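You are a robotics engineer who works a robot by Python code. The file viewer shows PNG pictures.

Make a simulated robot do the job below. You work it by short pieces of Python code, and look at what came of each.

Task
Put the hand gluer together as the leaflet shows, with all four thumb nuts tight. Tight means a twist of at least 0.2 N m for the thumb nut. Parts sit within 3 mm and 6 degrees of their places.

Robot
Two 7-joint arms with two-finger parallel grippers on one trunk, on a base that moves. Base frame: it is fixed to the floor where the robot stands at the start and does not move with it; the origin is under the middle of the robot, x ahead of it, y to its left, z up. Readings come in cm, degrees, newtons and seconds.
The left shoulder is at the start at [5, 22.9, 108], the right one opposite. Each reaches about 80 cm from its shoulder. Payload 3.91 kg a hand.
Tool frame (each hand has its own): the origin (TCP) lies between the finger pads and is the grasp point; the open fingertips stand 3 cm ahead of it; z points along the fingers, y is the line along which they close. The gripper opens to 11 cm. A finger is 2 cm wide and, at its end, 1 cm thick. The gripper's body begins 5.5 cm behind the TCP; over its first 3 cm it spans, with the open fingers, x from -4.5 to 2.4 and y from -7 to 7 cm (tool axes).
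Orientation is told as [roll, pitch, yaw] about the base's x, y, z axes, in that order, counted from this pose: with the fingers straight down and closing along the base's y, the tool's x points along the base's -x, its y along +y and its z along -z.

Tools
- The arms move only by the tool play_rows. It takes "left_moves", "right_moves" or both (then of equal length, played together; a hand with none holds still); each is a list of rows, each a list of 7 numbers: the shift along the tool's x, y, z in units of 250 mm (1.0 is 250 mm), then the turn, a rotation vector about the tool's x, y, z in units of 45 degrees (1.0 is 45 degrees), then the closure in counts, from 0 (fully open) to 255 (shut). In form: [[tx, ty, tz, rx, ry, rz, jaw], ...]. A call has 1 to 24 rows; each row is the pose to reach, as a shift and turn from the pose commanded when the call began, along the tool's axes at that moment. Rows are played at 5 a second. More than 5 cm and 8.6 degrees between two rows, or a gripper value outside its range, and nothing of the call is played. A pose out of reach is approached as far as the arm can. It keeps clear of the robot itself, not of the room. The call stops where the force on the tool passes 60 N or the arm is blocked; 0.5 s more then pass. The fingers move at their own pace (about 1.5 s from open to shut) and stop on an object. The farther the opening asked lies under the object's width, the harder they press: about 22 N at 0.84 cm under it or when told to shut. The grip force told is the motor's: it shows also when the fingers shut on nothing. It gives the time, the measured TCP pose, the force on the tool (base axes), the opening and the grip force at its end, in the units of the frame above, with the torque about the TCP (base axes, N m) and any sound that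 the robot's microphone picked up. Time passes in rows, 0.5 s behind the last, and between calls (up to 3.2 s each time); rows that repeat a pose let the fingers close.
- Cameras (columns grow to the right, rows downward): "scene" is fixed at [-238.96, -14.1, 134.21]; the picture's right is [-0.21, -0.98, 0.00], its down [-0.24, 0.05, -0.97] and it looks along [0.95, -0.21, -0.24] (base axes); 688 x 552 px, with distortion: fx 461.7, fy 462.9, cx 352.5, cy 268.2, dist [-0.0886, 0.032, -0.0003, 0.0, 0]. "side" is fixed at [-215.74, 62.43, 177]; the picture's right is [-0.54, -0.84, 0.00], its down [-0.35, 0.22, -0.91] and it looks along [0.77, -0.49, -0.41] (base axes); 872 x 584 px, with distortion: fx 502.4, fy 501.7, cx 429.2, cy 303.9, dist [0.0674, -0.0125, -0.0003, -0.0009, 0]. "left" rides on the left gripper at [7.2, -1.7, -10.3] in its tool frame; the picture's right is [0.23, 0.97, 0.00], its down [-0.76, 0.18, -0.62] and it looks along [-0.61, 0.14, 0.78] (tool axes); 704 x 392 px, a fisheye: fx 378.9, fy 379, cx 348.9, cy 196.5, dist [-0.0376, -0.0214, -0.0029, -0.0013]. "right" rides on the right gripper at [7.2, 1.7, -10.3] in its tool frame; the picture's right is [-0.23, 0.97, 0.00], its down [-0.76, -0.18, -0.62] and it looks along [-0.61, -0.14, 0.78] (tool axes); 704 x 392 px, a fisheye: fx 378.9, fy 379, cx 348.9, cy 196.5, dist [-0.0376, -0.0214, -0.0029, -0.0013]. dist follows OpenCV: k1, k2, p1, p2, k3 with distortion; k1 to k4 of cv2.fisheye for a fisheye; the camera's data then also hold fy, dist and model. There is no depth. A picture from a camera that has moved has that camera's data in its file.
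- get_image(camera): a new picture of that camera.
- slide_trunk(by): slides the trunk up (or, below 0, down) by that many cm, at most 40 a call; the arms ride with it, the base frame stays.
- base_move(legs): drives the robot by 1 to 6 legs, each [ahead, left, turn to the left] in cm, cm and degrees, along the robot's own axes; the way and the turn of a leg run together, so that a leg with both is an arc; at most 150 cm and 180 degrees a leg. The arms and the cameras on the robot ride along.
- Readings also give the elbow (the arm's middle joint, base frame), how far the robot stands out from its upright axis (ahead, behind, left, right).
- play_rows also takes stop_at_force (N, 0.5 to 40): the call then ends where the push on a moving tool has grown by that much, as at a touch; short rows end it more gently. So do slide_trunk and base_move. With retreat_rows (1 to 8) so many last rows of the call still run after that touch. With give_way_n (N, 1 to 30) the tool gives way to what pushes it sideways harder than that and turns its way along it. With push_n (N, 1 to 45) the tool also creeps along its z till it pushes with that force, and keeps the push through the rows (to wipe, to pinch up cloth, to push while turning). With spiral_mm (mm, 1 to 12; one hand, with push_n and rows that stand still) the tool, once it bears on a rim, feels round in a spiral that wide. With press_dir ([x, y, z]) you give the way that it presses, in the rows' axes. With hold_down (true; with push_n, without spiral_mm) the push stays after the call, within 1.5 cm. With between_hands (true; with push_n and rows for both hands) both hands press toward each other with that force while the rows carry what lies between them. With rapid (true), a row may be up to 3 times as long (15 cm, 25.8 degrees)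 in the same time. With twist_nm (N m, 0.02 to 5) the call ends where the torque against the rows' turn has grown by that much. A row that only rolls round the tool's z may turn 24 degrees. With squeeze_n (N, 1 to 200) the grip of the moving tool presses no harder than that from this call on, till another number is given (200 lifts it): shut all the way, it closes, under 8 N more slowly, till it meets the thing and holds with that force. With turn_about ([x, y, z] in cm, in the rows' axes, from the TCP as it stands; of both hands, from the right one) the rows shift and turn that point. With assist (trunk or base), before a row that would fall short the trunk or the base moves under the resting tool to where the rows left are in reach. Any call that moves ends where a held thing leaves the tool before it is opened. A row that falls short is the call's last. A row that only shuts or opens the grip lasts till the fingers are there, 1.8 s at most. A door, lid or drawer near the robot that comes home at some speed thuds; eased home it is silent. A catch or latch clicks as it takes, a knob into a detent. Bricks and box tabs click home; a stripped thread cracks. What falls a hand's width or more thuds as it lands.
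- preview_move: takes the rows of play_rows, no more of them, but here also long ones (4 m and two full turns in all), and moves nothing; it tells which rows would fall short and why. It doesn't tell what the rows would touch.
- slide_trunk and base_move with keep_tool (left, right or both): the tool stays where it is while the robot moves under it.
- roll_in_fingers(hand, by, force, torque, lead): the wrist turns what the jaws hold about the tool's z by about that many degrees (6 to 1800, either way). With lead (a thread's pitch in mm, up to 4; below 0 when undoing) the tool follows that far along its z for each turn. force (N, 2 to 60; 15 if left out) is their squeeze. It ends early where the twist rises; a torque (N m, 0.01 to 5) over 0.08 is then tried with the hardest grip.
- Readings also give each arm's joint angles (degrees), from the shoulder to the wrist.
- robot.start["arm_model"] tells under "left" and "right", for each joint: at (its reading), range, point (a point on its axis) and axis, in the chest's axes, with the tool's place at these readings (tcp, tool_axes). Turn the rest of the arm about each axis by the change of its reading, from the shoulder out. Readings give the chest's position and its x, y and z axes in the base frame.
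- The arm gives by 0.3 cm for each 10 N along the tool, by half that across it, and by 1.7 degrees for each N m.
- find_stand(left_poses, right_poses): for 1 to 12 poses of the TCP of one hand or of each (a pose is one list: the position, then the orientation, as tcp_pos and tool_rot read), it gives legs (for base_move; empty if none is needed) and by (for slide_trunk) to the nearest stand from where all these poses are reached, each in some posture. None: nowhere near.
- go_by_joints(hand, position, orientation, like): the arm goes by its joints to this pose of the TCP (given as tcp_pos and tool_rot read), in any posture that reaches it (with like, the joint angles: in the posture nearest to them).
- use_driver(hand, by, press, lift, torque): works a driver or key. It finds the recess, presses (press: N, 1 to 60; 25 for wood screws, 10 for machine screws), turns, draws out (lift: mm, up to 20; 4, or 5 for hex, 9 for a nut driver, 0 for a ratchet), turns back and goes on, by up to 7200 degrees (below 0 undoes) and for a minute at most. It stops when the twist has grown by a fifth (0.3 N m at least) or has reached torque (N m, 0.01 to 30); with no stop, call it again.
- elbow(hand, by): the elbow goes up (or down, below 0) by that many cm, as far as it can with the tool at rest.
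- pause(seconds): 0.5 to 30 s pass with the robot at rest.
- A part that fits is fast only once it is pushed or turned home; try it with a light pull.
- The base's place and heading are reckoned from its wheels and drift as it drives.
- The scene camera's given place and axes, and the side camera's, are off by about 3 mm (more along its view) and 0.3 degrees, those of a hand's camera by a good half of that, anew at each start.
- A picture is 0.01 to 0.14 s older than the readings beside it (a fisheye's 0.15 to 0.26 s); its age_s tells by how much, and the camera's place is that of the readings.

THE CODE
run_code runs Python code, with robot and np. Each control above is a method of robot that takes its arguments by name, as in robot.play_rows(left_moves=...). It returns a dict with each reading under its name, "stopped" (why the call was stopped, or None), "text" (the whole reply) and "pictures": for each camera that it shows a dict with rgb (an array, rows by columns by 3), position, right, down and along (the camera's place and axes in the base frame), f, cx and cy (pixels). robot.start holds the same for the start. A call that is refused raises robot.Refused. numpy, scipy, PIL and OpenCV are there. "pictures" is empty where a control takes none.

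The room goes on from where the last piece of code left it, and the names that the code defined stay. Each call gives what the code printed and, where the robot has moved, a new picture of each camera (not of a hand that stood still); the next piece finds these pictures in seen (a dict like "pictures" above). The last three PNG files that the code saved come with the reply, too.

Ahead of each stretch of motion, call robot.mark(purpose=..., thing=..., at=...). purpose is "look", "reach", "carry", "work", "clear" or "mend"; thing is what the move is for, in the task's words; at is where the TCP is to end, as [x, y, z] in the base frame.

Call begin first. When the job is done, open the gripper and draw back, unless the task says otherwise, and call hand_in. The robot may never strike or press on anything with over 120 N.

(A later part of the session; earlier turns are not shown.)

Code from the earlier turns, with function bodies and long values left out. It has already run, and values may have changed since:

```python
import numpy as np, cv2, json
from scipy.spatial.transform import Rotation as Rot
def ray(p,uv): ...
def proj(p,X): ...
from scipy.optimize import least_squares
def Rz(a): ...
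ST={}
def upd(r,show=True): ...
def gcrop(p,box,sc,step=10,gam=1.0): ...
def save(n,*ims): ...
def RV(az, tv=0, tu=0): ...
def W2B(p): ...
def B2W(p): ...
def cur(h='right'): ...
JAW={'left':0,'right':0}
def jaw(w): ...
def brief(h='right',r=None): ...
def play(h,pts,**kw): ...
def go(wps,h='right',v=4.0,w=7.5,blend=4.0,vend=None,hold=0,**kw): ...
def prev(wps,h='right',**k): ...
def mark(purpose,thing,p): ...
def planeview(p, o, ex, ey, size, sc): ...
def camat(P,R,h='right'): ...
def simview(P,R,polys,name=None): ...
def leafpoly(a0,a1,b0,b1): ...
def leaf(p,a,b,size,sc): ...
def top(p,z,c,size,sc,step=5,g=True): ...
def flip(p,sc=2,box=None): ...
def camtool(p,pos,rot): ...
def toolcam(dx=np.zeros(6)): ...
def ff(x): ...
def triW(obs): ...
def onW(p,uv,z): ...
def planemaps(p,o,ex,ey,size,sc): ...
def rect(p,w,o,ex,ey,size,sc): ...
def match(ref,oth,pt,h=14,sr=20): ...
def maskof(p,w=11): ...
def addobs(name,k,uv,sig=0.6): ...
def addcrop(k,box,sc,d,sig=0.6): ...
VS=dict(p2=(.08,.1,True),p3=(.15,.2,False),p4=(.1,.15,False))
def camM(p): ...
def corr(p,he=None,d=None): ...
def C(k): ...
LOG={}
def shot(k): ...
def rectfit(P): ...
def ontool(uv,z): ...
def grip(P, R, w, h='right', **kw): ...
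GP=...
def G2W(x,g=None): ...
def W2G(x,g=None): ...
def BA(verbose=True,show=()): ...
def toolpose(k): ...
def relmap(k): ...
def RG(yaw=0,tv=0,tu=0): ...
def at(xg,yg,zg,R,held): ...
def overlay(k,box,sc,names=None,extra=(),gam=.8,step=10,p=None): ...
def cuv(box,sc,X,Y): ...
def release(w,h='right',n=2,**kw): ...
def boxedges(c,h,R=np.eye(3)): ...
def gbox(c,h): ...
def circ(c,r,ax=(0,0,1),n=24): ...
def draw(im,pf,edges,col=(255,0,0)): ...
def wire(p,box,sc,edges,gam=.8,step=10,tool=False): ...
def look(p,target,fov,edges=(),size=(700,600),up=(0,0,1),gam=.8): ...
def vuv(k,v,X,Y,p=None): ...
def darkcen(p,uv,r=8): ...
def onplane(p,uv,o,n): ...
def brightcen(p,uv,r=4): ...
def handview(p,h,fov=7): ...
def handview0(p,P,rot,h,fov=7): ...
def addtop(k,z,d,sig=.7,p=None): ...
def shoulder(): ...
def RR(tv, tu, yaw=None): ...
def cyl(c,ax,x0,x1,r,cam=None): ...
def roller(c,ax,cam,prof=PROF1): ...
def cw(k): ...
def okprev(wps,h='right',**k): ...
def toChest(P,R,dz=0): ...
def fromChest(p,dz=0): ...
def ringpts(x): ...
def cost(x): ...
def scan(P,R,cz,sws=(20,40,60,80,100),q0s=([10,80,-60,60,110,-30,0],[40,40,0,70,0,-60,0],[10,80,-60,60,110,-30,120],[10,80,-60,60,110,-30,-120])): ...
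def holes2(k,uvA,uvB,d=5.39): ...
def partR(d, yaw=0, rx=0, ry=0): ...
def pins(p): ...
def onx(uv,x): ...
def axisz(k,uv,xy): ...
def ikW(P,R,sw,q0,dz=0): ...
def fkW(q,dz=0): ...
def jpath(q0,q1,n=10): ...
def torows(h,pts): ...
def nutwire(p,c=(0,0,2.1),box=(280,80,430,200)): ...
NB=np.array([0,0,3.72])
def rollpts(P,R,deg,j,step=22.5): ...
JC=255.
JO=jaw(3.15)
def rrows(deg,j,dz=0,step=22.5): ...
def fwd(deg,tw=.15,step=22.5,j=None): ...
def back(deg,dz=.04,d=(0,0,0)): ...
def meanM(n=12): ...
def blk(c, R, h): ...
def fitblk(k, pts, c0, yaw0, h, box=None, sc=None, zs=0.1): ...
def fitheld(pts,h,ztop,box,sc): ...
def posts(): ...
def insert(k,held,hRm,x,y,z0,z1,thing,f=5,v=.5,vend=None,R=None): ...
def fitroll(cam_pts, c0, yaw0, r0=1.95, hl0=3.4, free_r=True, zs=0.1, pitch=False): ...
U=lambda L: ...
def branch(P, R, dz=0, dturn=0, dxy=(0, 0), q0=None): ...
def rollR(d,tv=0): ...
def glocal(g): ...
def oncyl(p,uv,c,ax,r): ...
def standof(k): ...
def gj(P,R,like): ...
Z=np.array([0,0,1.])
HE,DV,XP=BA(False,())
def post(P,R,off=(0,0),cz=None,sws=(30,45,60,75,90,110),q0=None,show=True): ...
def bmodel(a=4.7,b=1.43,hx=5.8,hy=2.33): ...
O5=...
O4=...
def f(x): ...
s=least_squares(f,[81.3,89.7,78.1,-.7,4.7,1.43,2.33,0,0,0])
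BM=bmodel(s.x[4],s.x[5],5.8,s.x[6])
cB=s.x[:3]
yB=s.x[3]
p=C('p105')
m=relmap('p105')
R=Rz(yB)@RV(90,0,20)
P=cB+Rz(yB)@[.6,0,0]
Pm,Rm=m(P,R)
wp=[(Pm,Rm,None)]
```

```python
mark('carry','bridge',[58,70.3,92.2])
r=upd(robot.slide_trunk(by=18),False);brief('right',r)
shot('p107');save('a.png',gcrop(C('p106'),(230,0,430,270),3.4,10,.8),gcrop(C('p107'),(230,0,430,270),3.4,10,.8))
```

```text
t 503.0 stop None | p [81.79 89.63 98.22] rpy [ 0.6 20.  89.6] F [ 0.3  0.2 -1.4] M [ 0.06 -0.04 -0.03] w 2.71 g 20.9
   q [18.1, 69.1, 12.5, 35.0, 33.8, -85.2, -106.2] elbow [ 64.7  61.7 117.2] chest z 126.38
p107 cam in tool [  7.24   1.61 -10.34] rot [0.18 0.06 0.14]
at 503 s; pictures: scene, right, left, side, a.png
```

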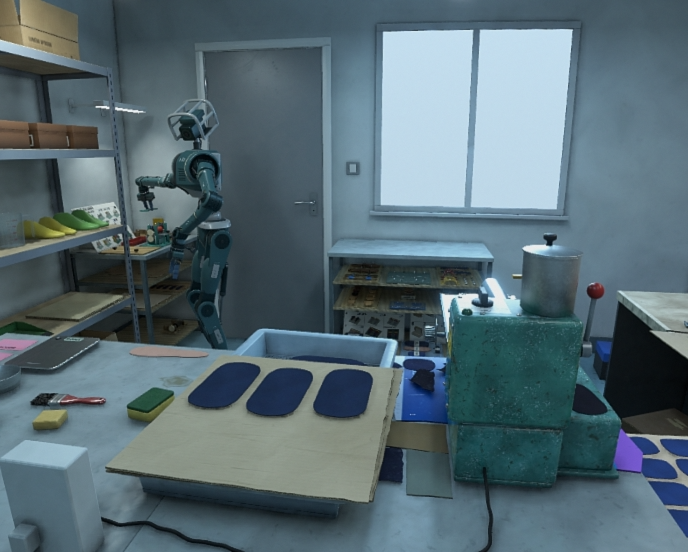

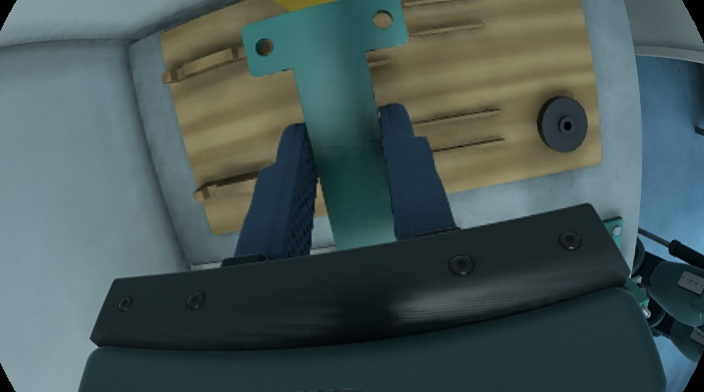

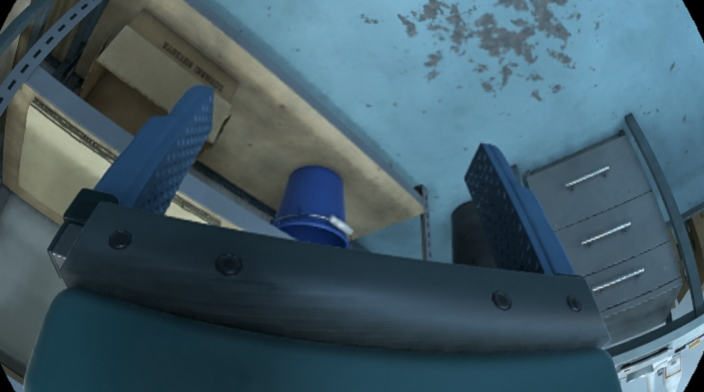

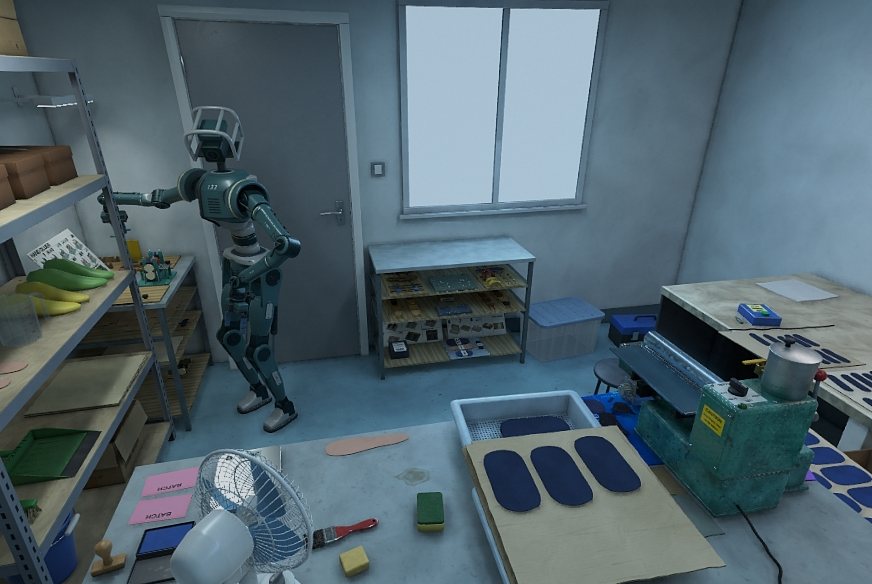

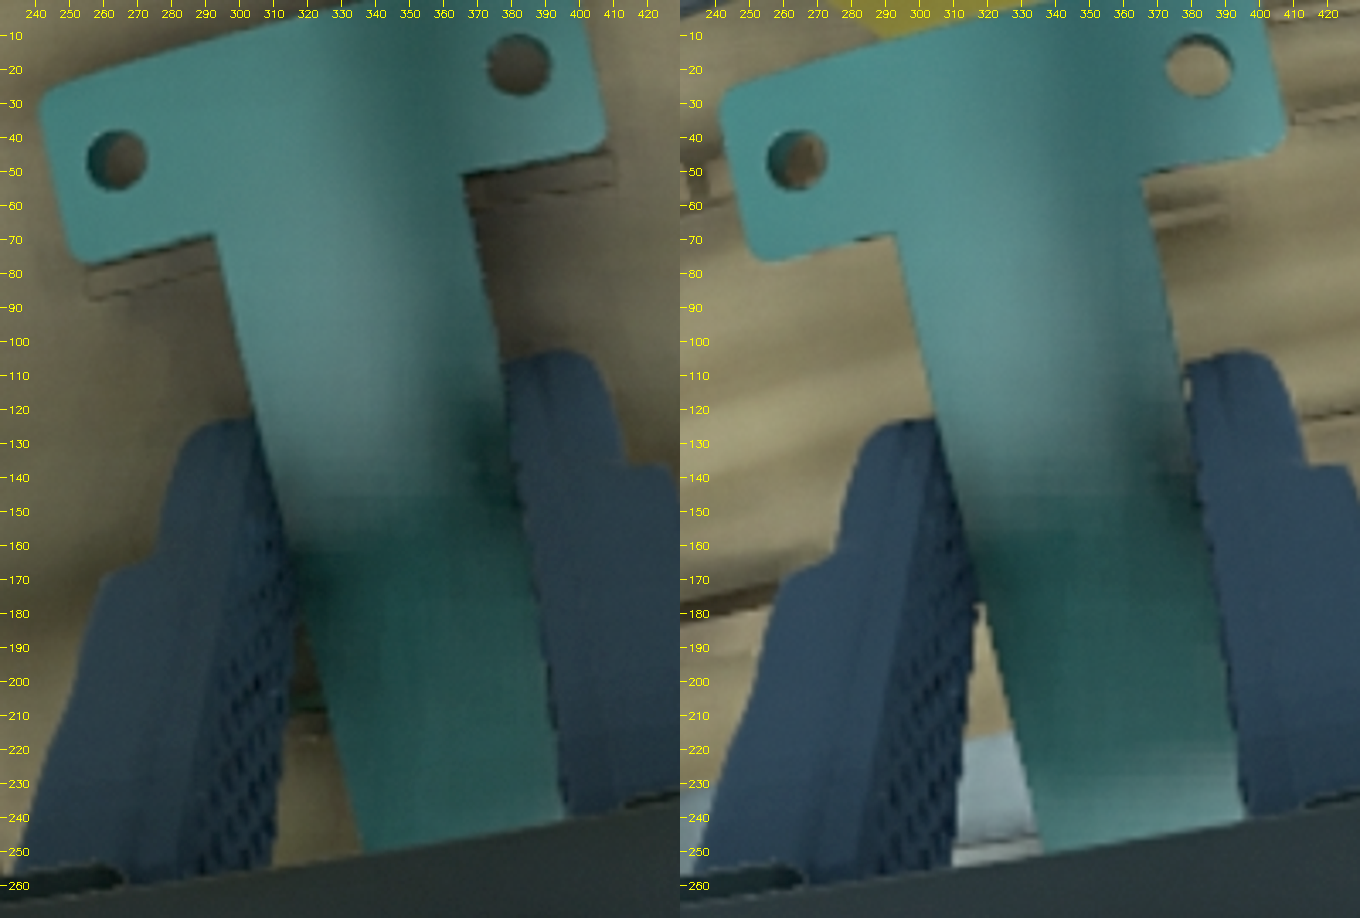

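```python
tc=toolcam(HE);pt6,Rt6=toolpose('p106');M0=Rt6.T@Rz(yB)
O={n:cuv((230,0),3.4,q[0]-680,q[1]) for n,q in dict(hRB=(797,159),hRF=(1198,65),cRB=(896,233),cRF=(1142,178)).items()}
E=[(cuv((230,0),3.4,1043-680,853),1),(cuv((230,0),3.4,1243-680,815),-1),(cuv((230,0),3.4,968-680,530),1)]
def f(x):
    Rm=M0@Rot.from_rotvec(np.radians(x[3:])).as_matrix();o=[]
    for n,uv in O.items(): o+=list(proj(tc,x[:3]+Rm@BM[n])-uv)
    for uv,s in E:
        d=ray(tc,uv);a=np.array(tc['position']);X=a+d*((x[:3]-a)@Rm[:,2])/(d@Rm[:,2]);o.append(((X-x[:3])@Rm[:,1]-s*BM['cRB'][1])*24)
    return np.r_[o,x[3]/.3*.5,x[4]/.3*.5]
s=least_squares(f,[*(Rt6.T@(cB-pt6)),0,0,0]);print(np.round(s.x,2),np.round(s.fun,1),Rt6.T@(cB-pt6))
bc=s.x[:3];bR=M0@Rot.from_rotvec(np.radians(s.x[3:])).as_matrix()
R=Rz(GP['yaw'])@bR.T
H=at(0,0,15.5,R,bc);print(H)
p0,R0_=cur()
wp=[(H+[2,2,3.2],R,None),(H,R,None)]
okprev(wp,blend=2.5)
qb,e,s_=ikW(H+[0,0,2.5],R,70,[-31,45,30,120,34,-113,-56]);print(np.round(qb),e);jpath(ST['right_joint angles'],qb)
```

```text
[-1.36 -0.15  2.15 -0.08 -0.63 -0.93] [ 1.8 -0.8 -0.4  1.5 -0.2 -0.9 -1.1  0.2 -1.7  3.4 -1.8 -0.1 -1. ] [-1.08 -0.07  1.66]
[57.92 70.2  94.83]
10 rows: every row is in reach
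[ -40.   54.   38.  123.   48. -111.  -50.] 2.2749882744814207e-14
0.0 tcp [81.7 89.7 98. ] tip [82.7 89.6 95.2] z [ 0.34 -0.01 -0.94] cam [ 85.  88. 110.] elb [ 65.  62. 117.] wr [ 75.  90. 116.]
0.1 tcp [78.8 90.2 97.7] tip [79.8 90.3 94.9] z [ 0.34  0.01 -0.94] cam [ 82.  88. 110.] elb [ 65.  61. 116.] wr [ 72.  90. 116.]
0.2 tcp [75.8 90.1 97.4] tip [76.8 90.2 94.5] z [ 0.34  0.02 -0.94] cam [ 79.  88. 109.] elb [ 65.  60. 115.] wr [ 69.  90. 115.]
0.3 tcp [72.8 89.4 96.9] tip [73.8 89.5 94.1] z [ 0.33  0.03 -0.94] cam [ 76.  87. 109.] elb [ 66.  59. 114.] wr [ 66.  89. 115.]
0.4 tcp [70.  88.  96.5] tip [71.  88.1 93.7] z [ 0.33  0.04 -0.94] cam [ 73.  86. 109.] elb [ 66.  57. 113.] wr [ 64.  87. 114.]
0.5 tcp [67.4 86.1 96.2] tip [68.3 86.2 93.4] z [ 0.32  0.04 -0.95] cam [ 71.  84. 108.] elb [ 67.  56. 112.] wr [ 61.  85. 114.]
0.6 tcp [64.9 83.7 96. ] tip [65.9 83.7 93.2] z [ 0.32  0.03 -0.95] cam [ 69.  82. 108.] elb [ 68.  54. 112.] wr [ 59.  83. 114.]
0.7 tcp [62.8 80.8 96. ] tip [63.7 80.9 93.2] z [ 0.32  0.03 -0.95] cam [ 66.  79. 108.] elb [ 69.  53. 112.] wr [ 57.  80. 114.]
0.8 tcp [60.9 77.5 96.2] tip [61.8 77.6 93.4] z [ 0.32  0.02 -0.95] cam [ 64.  76. 108.] elb [ 69.  51. 112.] wr [ 55.  77. 114.]
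0.9 tcp [59.3 74.  96.6] tip [60.2 74.  93.8] z [ 0.32  0.01 -0.95] cam [ 63.  72. 109.] elb [ 70.  49. 112.] wr [ 53.  74. 115.]
1.0 tcp [57.9 70.2 97.3] tip [58.9 70.2 94.5] z [ 0.33 -0.   -0.94] cam [ 61.  69. 109.] elb [ 71.  48. 112.] wr [ 52.  70. 115.]
at 503 s; pictures: scene, side
```

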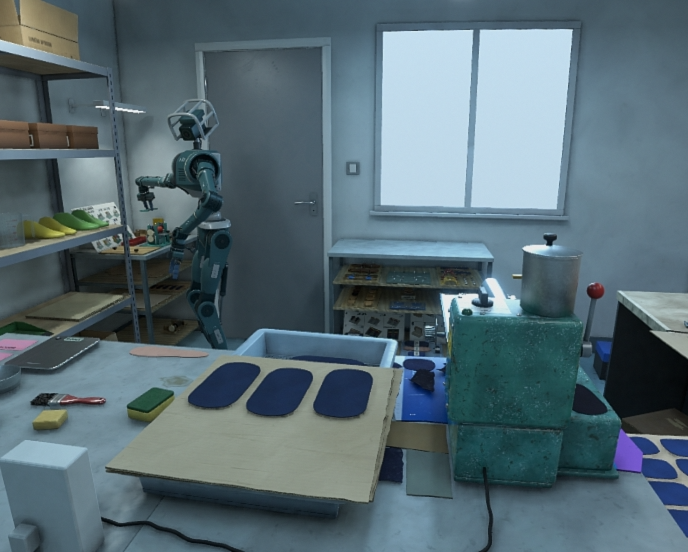

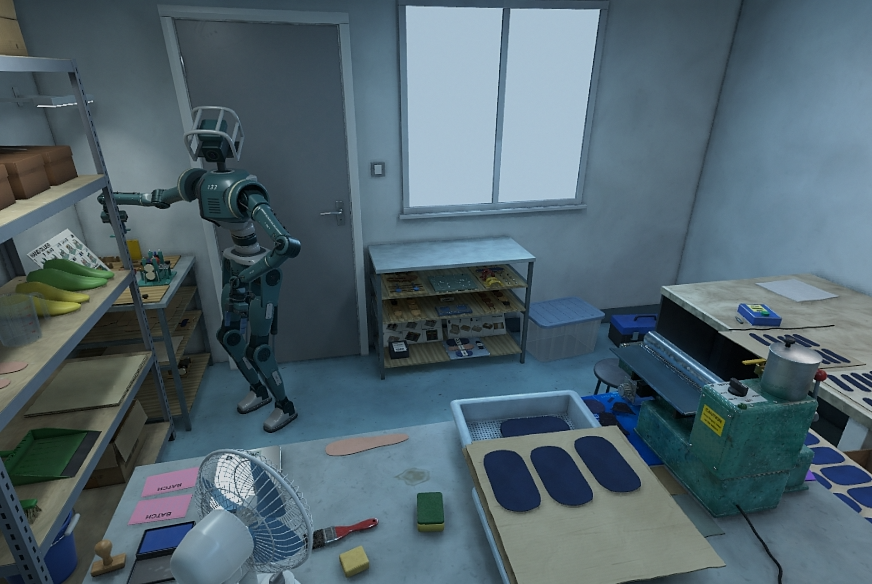

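```python
E=[E[0],E[2]]
s=least_squares(f,[*(Rt6.T@(cB-pt6)),0,0,0]);print(np.round(s.x,2),np.round(s.fun,1),Rt6.T@(cB-pt6))
bc=s.x[:3];bR=M0@Rot.from_rotvec(np.radians(s.x[3:])).as_matrix()
def bwire(c,R,t=.8):
    a,b=BM['cRB'][:2];pl=[(a,b),(a,3.13),(6.9,3.13),(6.9,-3.13),(a,-3.13),(a,-b),(-a,-b),(-a,-3.13),(-6.9,-3.13),(-6.9,3.13),(-a,3.13),(-a,b),(a,b)]
    e=[(c+R@[*pl[i],0],c+R@[*pl[i+1],0]) for i in range(12)]
    for n in ('hRB','hRF','hLB','hLF'): e+=circ(c+R@BM[n],.35,R[:,2])+circ(c+R@(BM[n]+[0,0,-t]),.35,R[:,2])
    return e
save('a.png',wire(C('p107'),(230,0,430,270),3.4,bwire(bc,bR),tool=True),wire(C('p105'),(250,0,450,270),3.4,bwire(cB,Rz(yB))))
```

```text
[-1.27 -0.02  1.82  0.03 -0.02 -0.  ] [ 0.7  0.2  0.3  0.1 -0.5 -0.  -0.1 -0.4  0.5 -1.   0.1 -0. ] [-1.08 -0.07  1.66]
at 503 s; pictures: a.png
```

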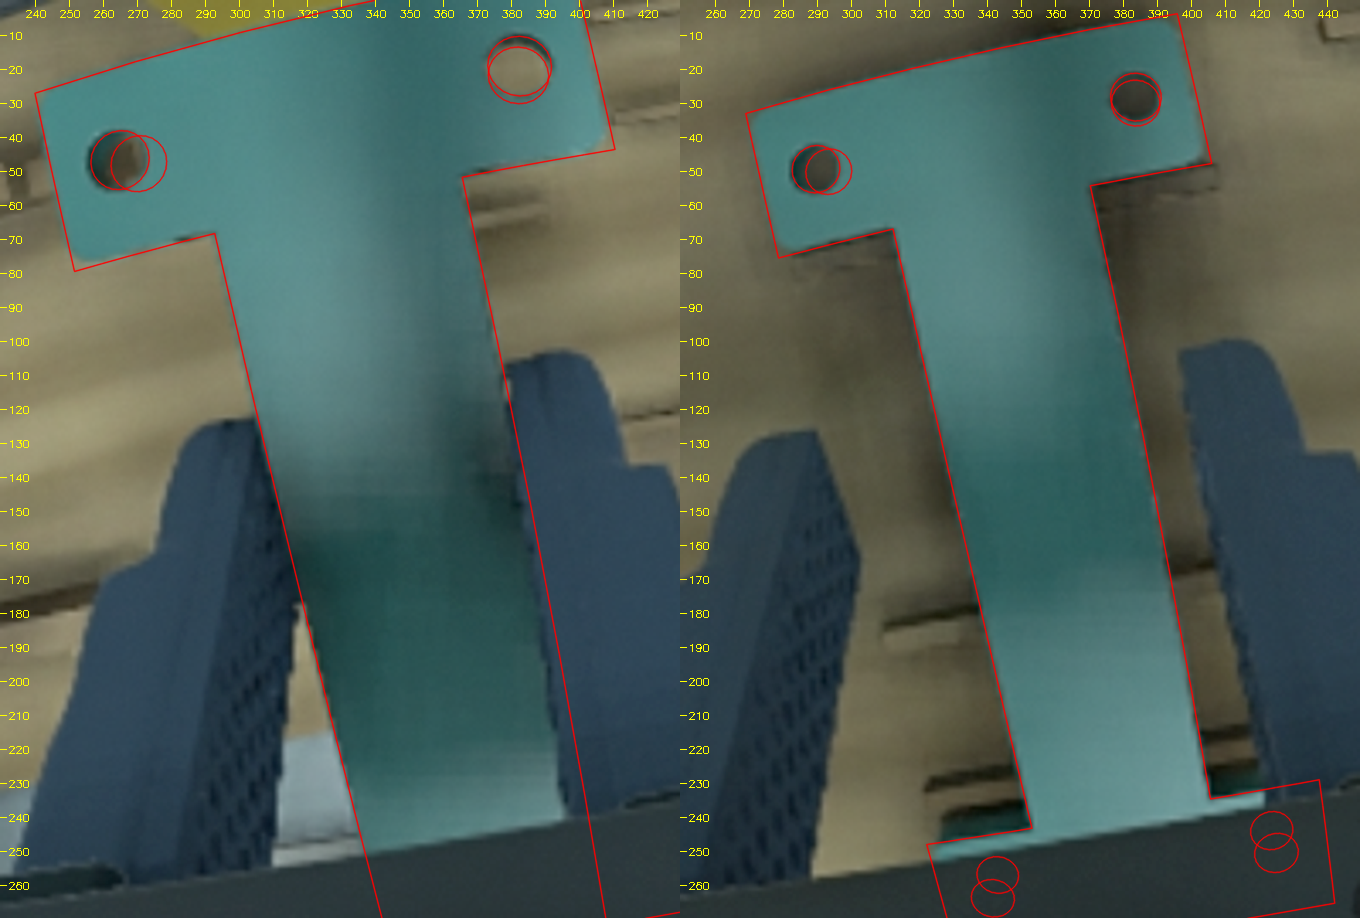

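```python
R=Rz(GP['yaw'])@bR.T
H=at(0,0,15.35,R,bc);print(H)
wp=[(H+[1,1.2,3.2],R,None),(H,R,None)]
if okprev(wp,blend=2.5):
    go(wp,blend=2.5,vend=1.2,hold=3)
    shot('p108');save('a.png',overlay('p108',(120,0,620,280),2.8))
```

```text
[57.93 70.32 94.34]
11 rows: every row is in reach
t 506.3 stop None | p [57.76 70.32 94.16] rpy [ 0.  19.8 88.9] F [ 0.9 -0.1 -0.2] M [ 0.05  0.01 -0.03] w 2.71 g 21.3
   q [-45.6, 58.8, 33.4, 119.7, 49.9, -101.8, -43.2] elbow [ 72.   48.7 114.6] chest z 126.28
   >> right_mean force: [-0.19, 0.08, -1.22]
   >> right joints allow a turn about the tool's z of: [230.0, -130.0]
p108 cam in tool [  7.52   1.59 -10.61] rot [0.07 0.1  0.22]
at 506 s; pictures: scene, right, side, a.png
```

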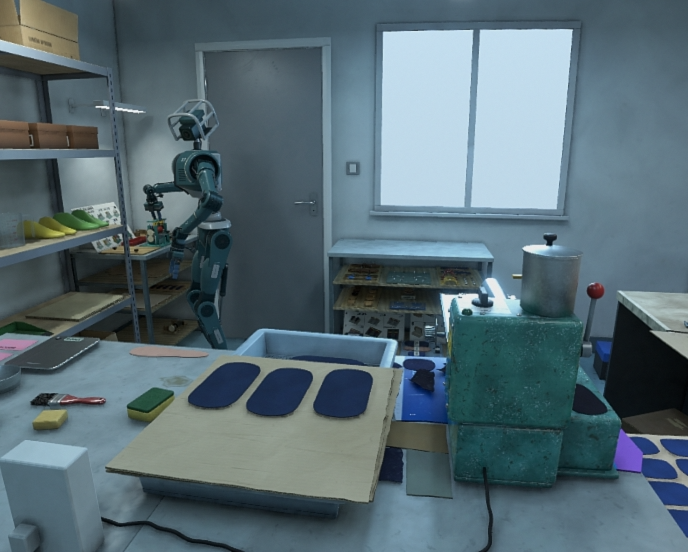

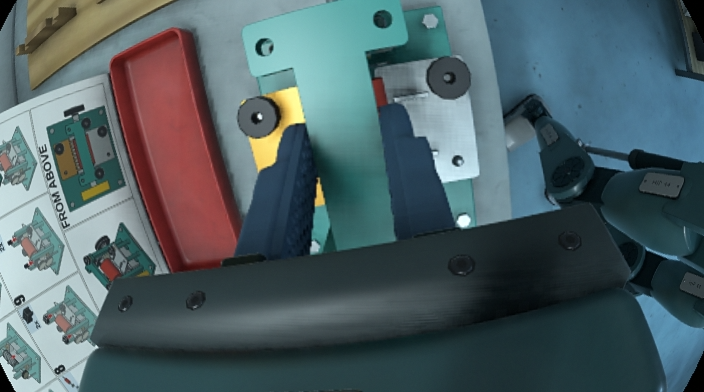

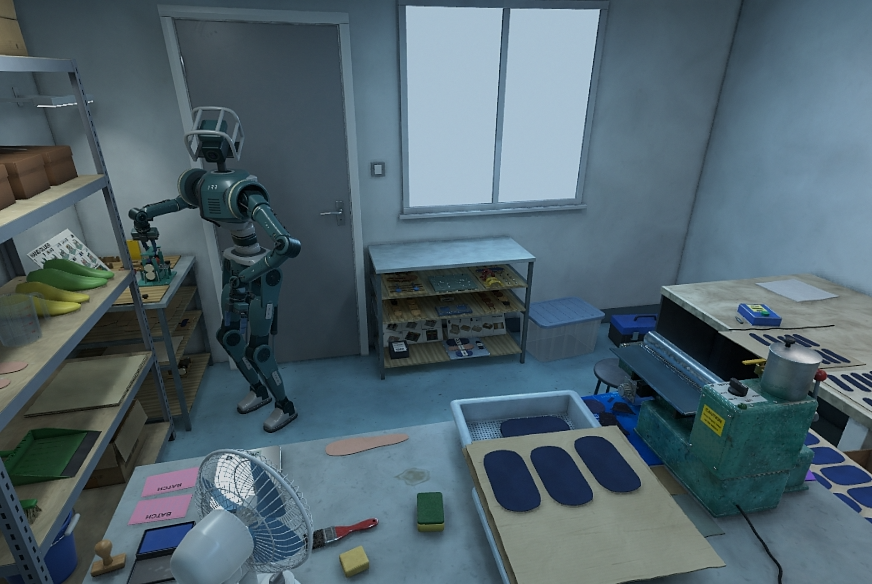

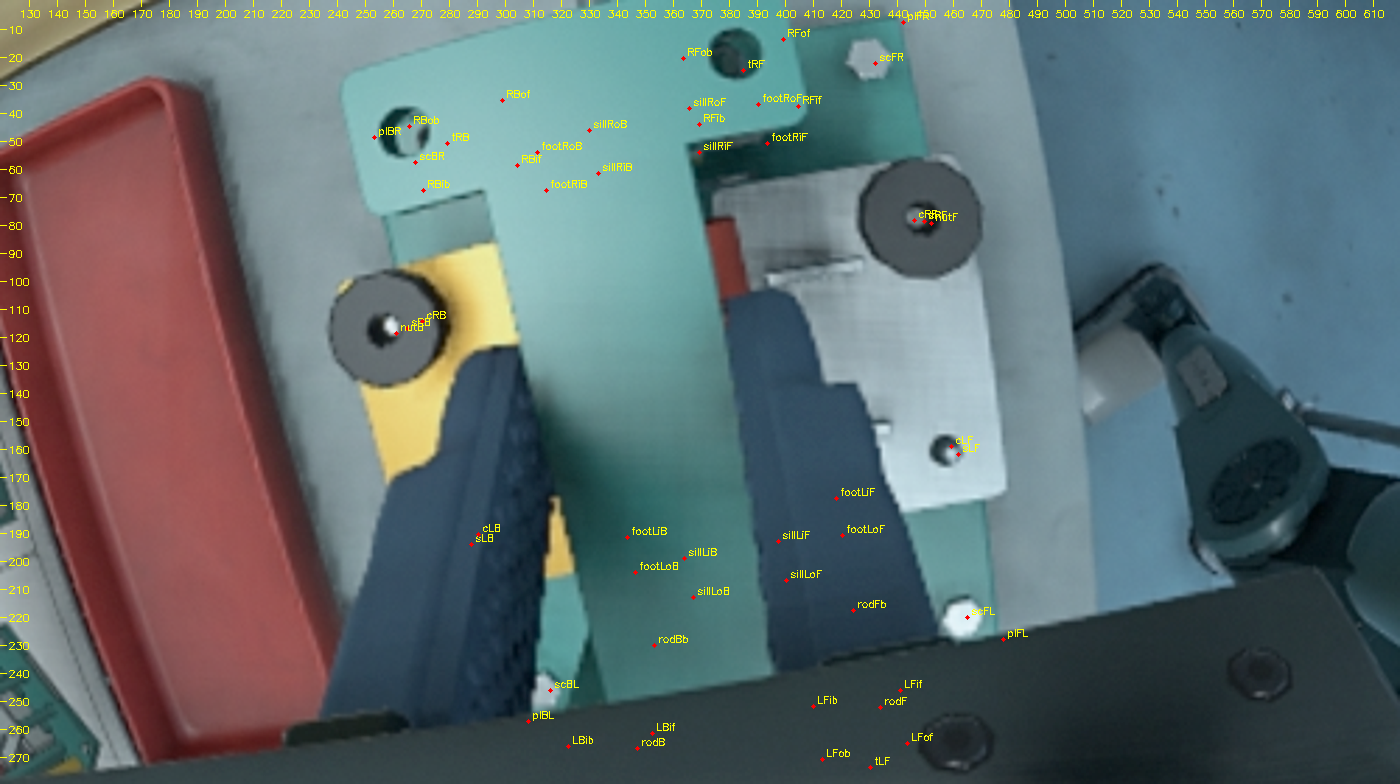

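```python
p=C('p108')
a=gcrop(p,(230,30,300,145),7,10,.8);b=gcrop(p,(360,0,480,105),7,10,.6);c=gcrop(p,(430,140,490,240),7,10,1)
save('a.png',a,b);save('b.png',c,gcrop(p,(300,230,340,260),10,10,.8))
```

```text
at 506 s; pictures: a.png, b.png
```

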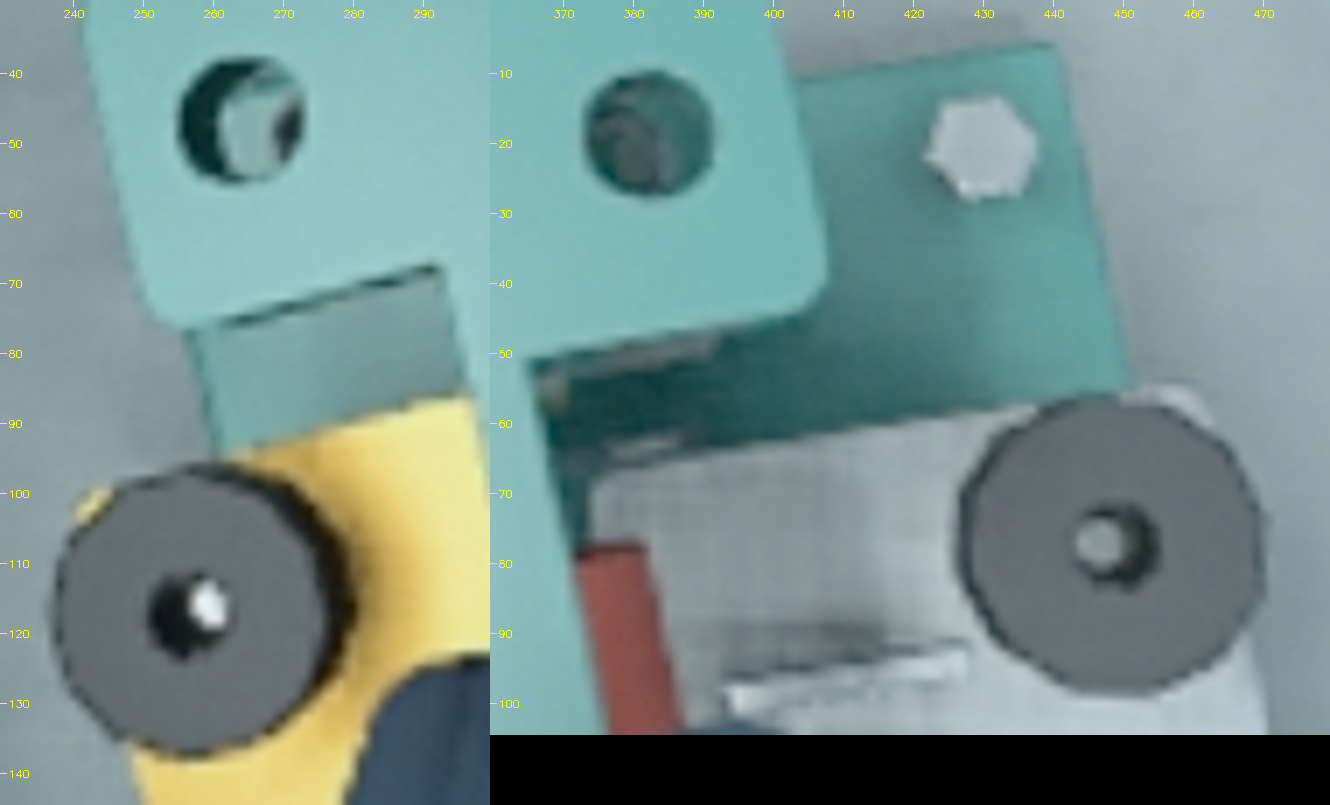

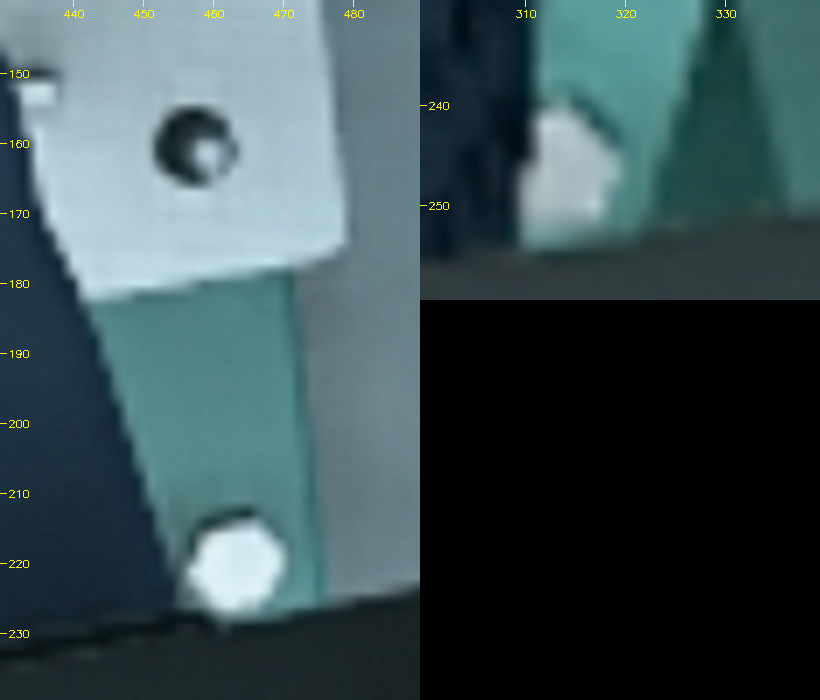

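```python
VS['p108']=(.3,.25,False)
addcrop('p108',(230,30),7,dict(nutB=(190,615),sRB=(208,605)))
addcrop('p108',(360,0),7,dict(scFR=(983-490,148),nutF=(1117-490,546),sRF=(1101-490,543),plFR=(1057-490,40)))
addcrop('p108',(360,0),7,dict(tRF=(622-490,152)),sig=1.0)
addcrop('p108',(430,140),7,dict(sLF=(210,153),scFL=(238,565)))
addcrop('p108',(300,230),10,dict(scBL=(560-420,167)),sig=1.0)
HE,DV,XP=BA(False,());print(DV['p108'])
p=C('p108');pt,Rt=toolpose('p108');c=pt+Rt@bc;Rb=Rt@bR
print('bridge',W2G(c),np.round(np.degrees(Rot.from_matrix(Rz(-GP['yaw'])@Rb).as_rotvec()),2))
for n in ('hRB','hRF','hLB','hLF'): print(n,np.round(W2G(c+Rb@BM[n]),2))
G=glocal(GP);ed=bwire(c,Rb)
for n in ('tRF','tRB'): ed+=circ(G2W(G[n]),.2,Z)+circ(G2W(G[n]-[0,0,.12]),.3,Z)+circ(G2W([*G[n][:2],12.5]),.3,Z)
save('a.png',wire(p,(240,25,300,70),10,ed),wire(p,(355,0,415,45),10,ed,gam=.5))
```

```text
[-0.23 -0.18 -0.28  0.1  -0.06  0.03]
bridge [-0.06 -0.13 15.16] [ 0.57  0.17 -0.17]
hRB [ 5.75  2.16 15.17]
hRF [ 5.73 -2.45 15.12]
hLB [-5.85  2.19 15.2 ]
hLF [-5.87 -2.41 15.15]
Traceback (most recent call last):
  File "code239", line 12, in <module>
    for n in ('tRF','tRB'): ed+=circ(G2W(G[n]),.2,Z)+circ(G2W(G[n]-[0,0,.12]),.3,Z)+circ(G2W([*G[n][:2],12.5]),.3,Z)
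                                                              ~~~~^~~~~~~~~~
TypeError: unsupported operand type(s) for -: 'tuple' and 'list'
at 506 s; pictures: none, as the robot has not moved
```

```python
G={k:np.array(v) for k,v in glocal(GP).items()};ed=[]
for n in ('tRF','tRB'): ed+=circ(G2W(G[n]),.2,Z)+circ(G2W(G[n]-[0,0,.12]),.3,Z)+circ(G2W([*G[n][:2],12.5]),.3,Z)
save('a.png',wire(p,(240,25,300,70),10,ed),wire(p,(355,0,415,45),10,ed,gam=.5))
save('b.png',wire(p,(240,25,300,70),10,bwire(c,Rb)),wire(p,(355,0,415,45),10,bwire(c,Rb),gam=.5))
```

```text
at 506 s; pictures: a.png, b.png
```

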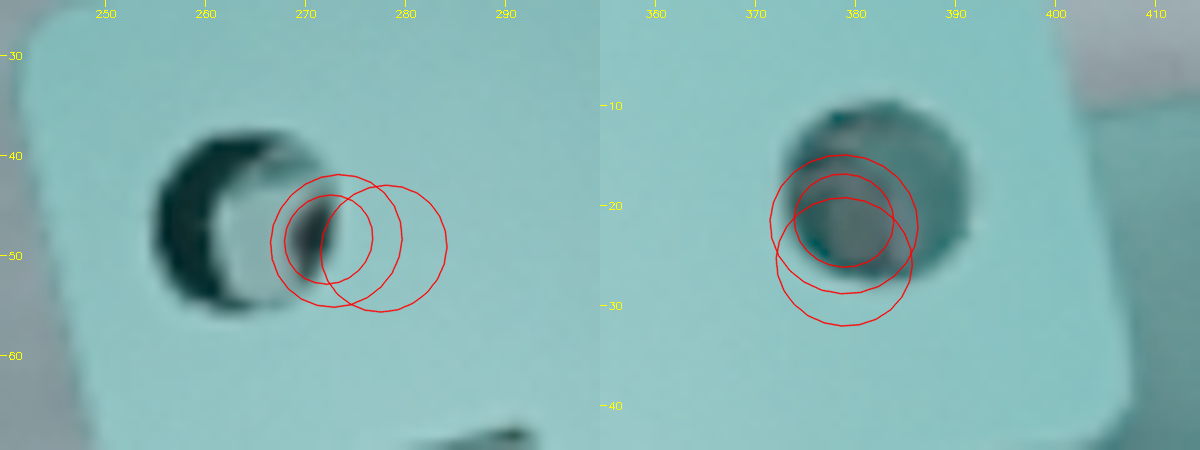

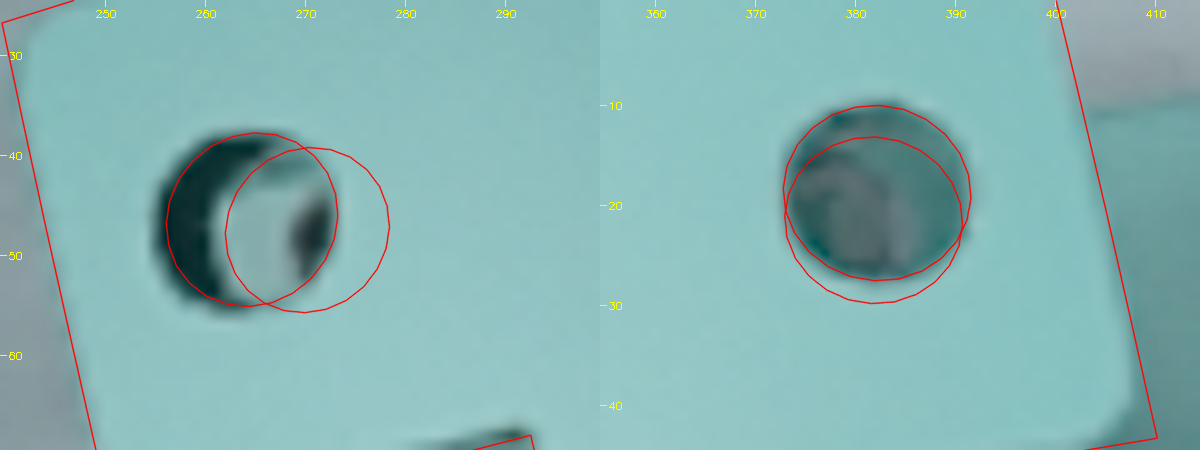

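```python
r=insert('p108',bc,bR,0,0.0,15.1,13.15,'bridge',f=5,v=.25)
shot('p109');save('a.png',gcrop(C('p109'),(220,0,480,140),5,10,.7))
```

```text
t 508.7 stop None | p [57.93 70.47 92.31] rpy [ 0.5 20.  89.1] F [-0.1  0.4 -0.8] M [0.01 0.01 0.04] w 2.71 g 21.0
   q [-44.4, 59.2, 29.2, 117.0, 48.8, -98.7, -43.0] elbow [ 71.9  48.7 114.3] chest z 126.28
   >> right joints allow a turn about the tool's z of: [230.0, -140.0]
p109 cam in tool [  7.44   1.66 -10.28] rot [0.01 0.13 0.17]
at 509 s; pictures: scene, right, side, a.png
```

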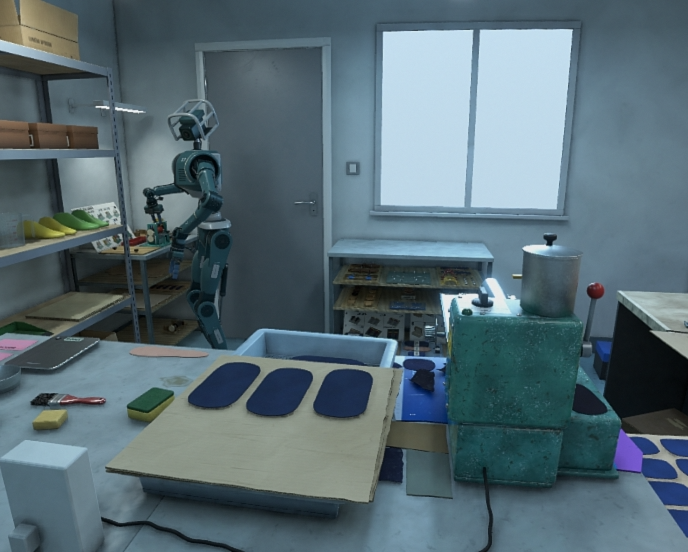

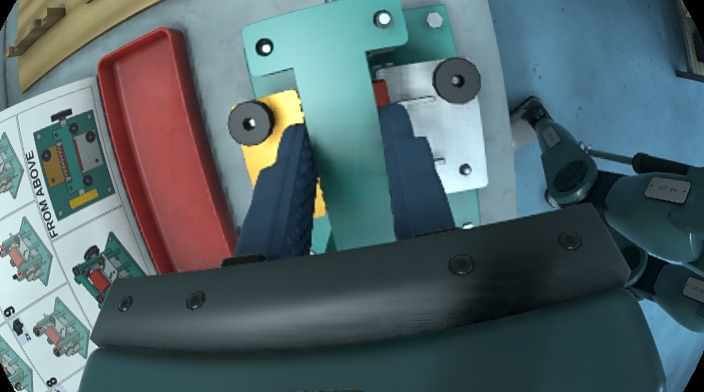

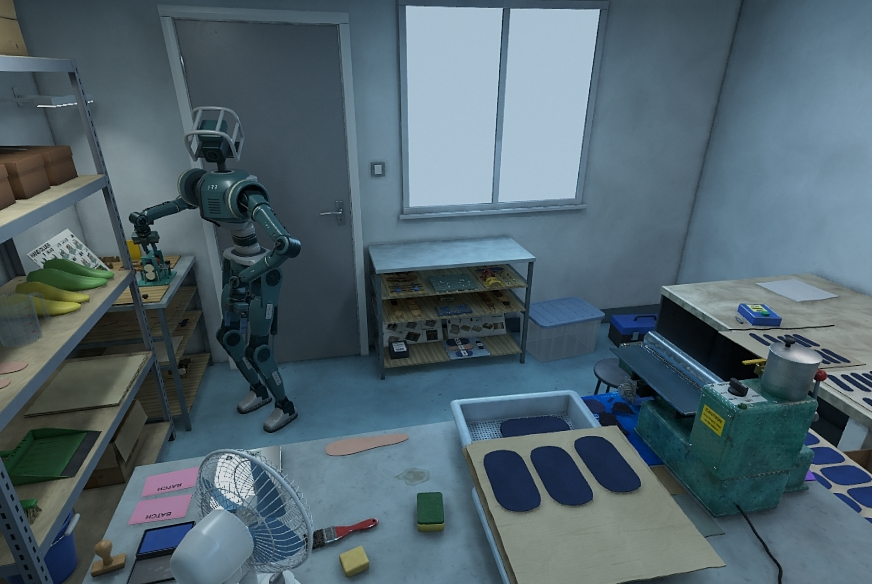

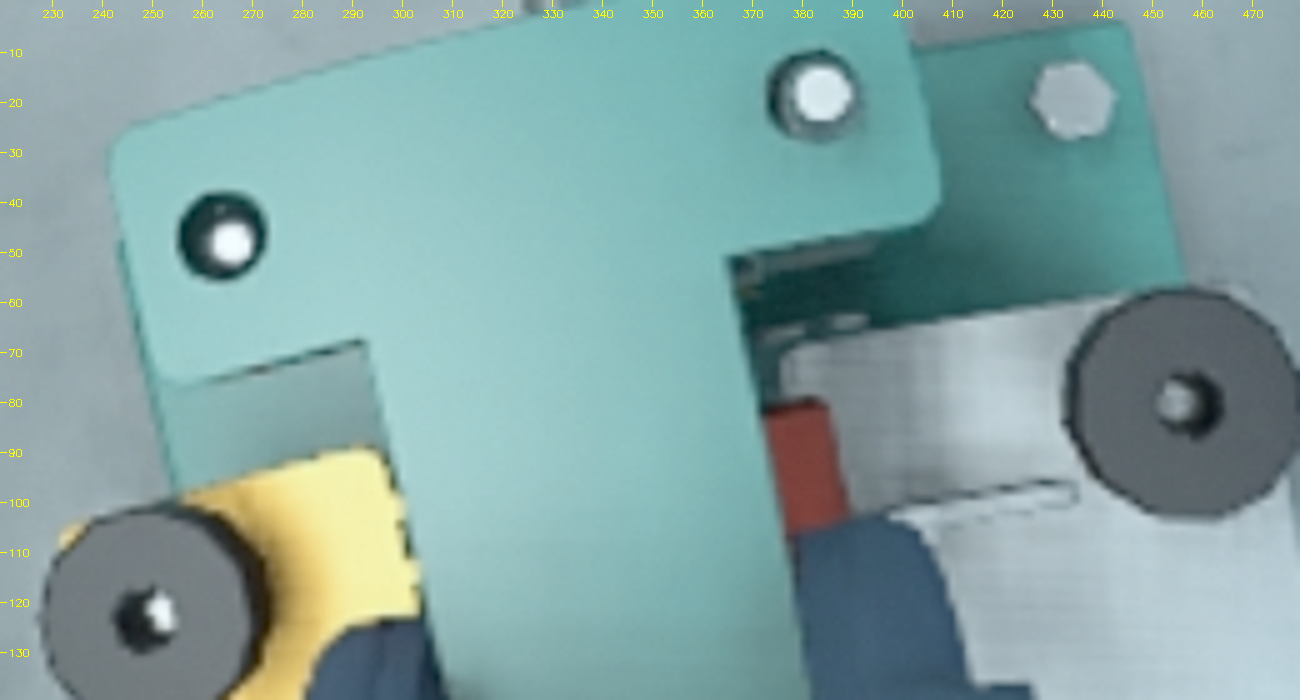

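```python
p0,R=cur();dn=R.T@np.array([0,0,-1.])
mark('carry','bridge',p0+[0,0,-.15])
r=play('right',[(p0,R,JAW['right'])]*5,push_n=5,press_dir=[float(x) for x in dn])
shot('p110');save('a.png',gcrop(C('p110'),(220,0,480,140),5,10,.7))
```

```text
t 509.9 stop None | p [57.95 70.5  92.13] rpy [ 0.6 20.1 89.1] F [ 1.2 -1.5  3.8] M [-0.06 -0.02  0.05] w 2.71 g 20.8
   q [-44.2, 59.3, 28.7, 116.8, 48.6, -98.5, -42.9] elbow [ 71.9  48.7 114.3] chest z 126.28
   >> right_mean force: [-0.14, -0.93, 2.55]
   >> right joints allow a turn about the tool's z of: [240.0, -140.0]
p110 cam in tool [  7.31   1.84 -10.3 ] rot [0.14 0.03 0.12]
at 510 s; pictures: scene, side, a.png
```

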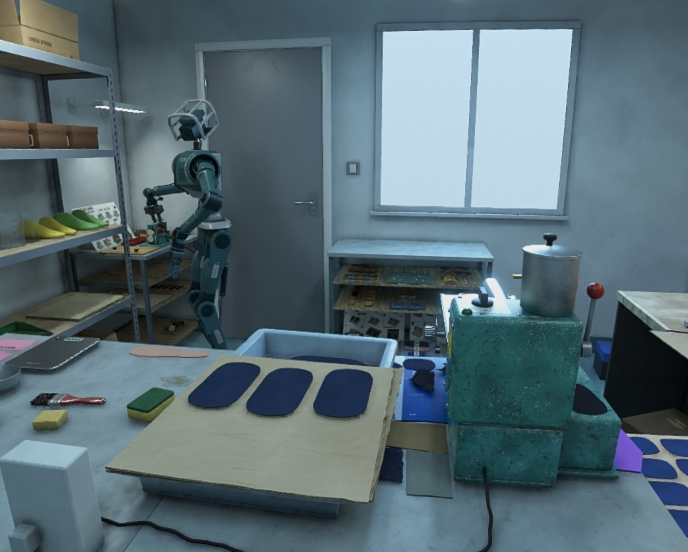

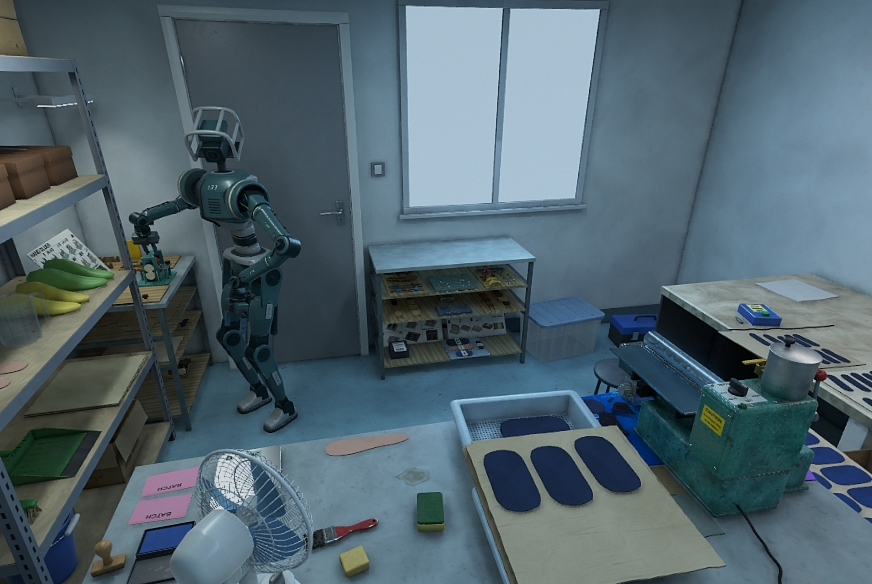

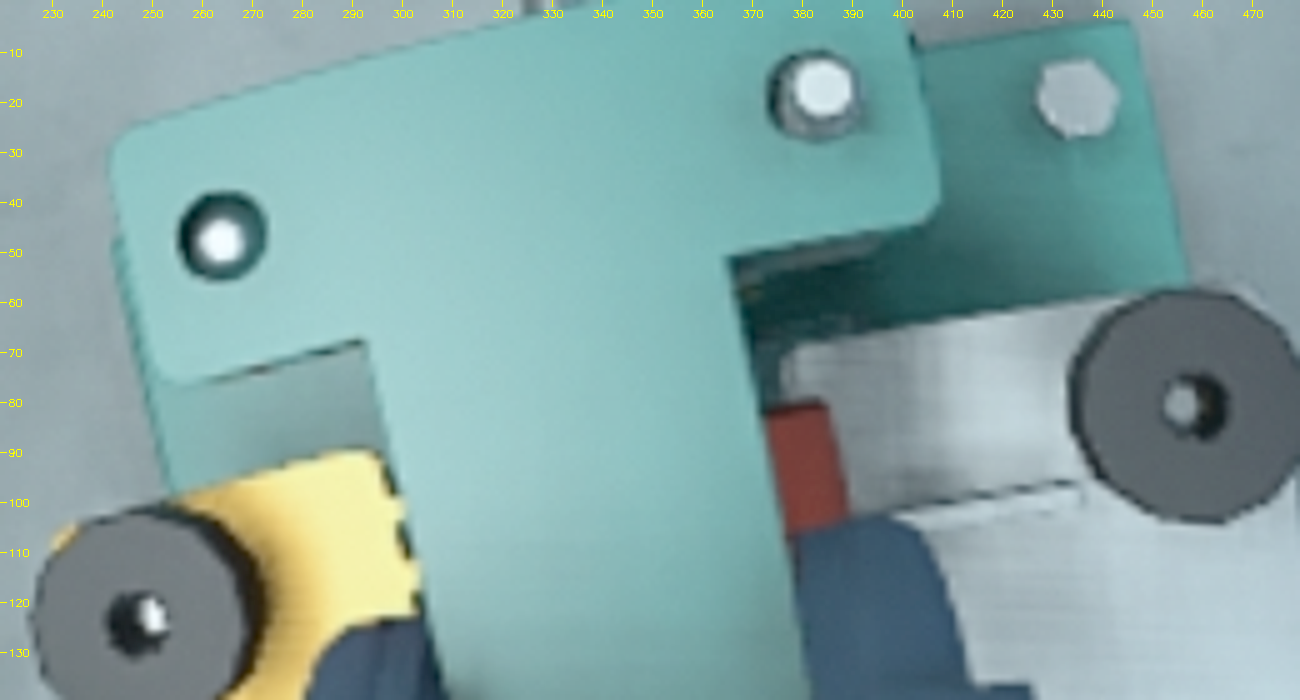

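```python
print(JC,JO,NB,jaw(1.5))
for k in ('p49','p50','p51','p52','p53','p54','p55','p56','p57','p42','p43','p44','p45','p46','p47'):
    if k in LOG: print(k,np.round(B2W(LOG[k]['pos']),2),LOG[k]['rot'],LOG[k]['w'],LOG[k]['q'])
save('a.png',top(C('p96'),78.42,(28.55,68.97),(5,5),120,1),top(C('p100'),78.42,(33.21,86.66),(5,5),120,1))
```

```text
255.0 181.97727272727272 [0.   0.   3.72] 220.22727272727272
p49 [31.66 64.75 82.77] [0.0, 0.2, 68.6] 3.66 [-3.7, 18.9, -19.1, 116.4, 17.4, -105.7, 49.0]
p50 [31.6 64.6 80.6] [-0.1, -0.2, 83.6] 3.66 [-3.1, 22.6, -23.5, 113.5, 19.6, -100.3, 37.9]
p51 [59.88 64.37 88.06] [0.2, -0.1, 158.7] 2.32 [-49.1, 48.6, 32.9, 121.2, 55.9, -84.9, -62.4]
p52 [59.81 64.63 87.7 ] [0.2, -0.1, 158.7] 2.32 [-48.7, 48.8, 31.9, 120.8, 55.6, -84.5, -62.2]
p53 [59.77 64.42 87.75] [-0.3, -0.1, 158.6] 2.32 [-49.2, 48.3, 32.3, 121.2, 55.1, -84.1, -62.3]
p54 [59.86 64.38 87.33] [0.0, 0.4, 158.8] 2.32 [-48.8, 48.6, 31.3, 120.7, 54.5, -83.9, -61.9]
p55 [59.92 64.43 86.77] [0.3, 1.4, -131.4] 3.79 [-6.4, -0.1, 52.0, 120.6, 5.4, -115.1, 173.6]
p56 [59.83 64.42 86.79] [0.3, -0.2, 168.7] 3.17 [-51.8, 52.2, 30.3, 119.8, 56.7, -79.3, -69.9]
p57 [59.89 64.48 86.69] [0.1, -0.4, -32.0] 2.5 [-29.6, 25.0, 36.0, 119.7, 36.7, -103.5, 108.5]
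p42 [60.15 74.92 85.99] [5.7, -1.3, 158.9] 6.32 [-9.1, 81.0, -20.1, 95.0, 81.7, -66.4, -60.2]
p43 [42.33 76.51 82.75] [-0.2, 0.5, 68.9] 3.78 [10.4, 46.7, -25.0, 99.3, 46.7, -88.8, 46.5]
p44 [42.22 76.54 80.63] [0.0, -0.3, 68.5] 3.78 [9.9, 45.1, -26.0, 96.4, 44.6, -85.7, 46.0]
p45 [60.1  75.91 88.06] [-0.3, 0.0, 69.0] 2.43 [-24.1, 69.7, 7.8, 100.2, 67.8, -77.1, 29.8]
p46 [60.14 76.18 87.19] [0.3, -0.4, 68.9] 2.42 [-22.6, 68.8, 6.0, 98.8, 67.4, -75.9, 28.9]
p47 [60.11 76.1  86.99] [-0.3, 0.6, -111.0] 3.85 [41.9, -6.8, 77.4, 99.0, -42.1, -99.9, 120.6]
at 510 s; pictures: a.png
```

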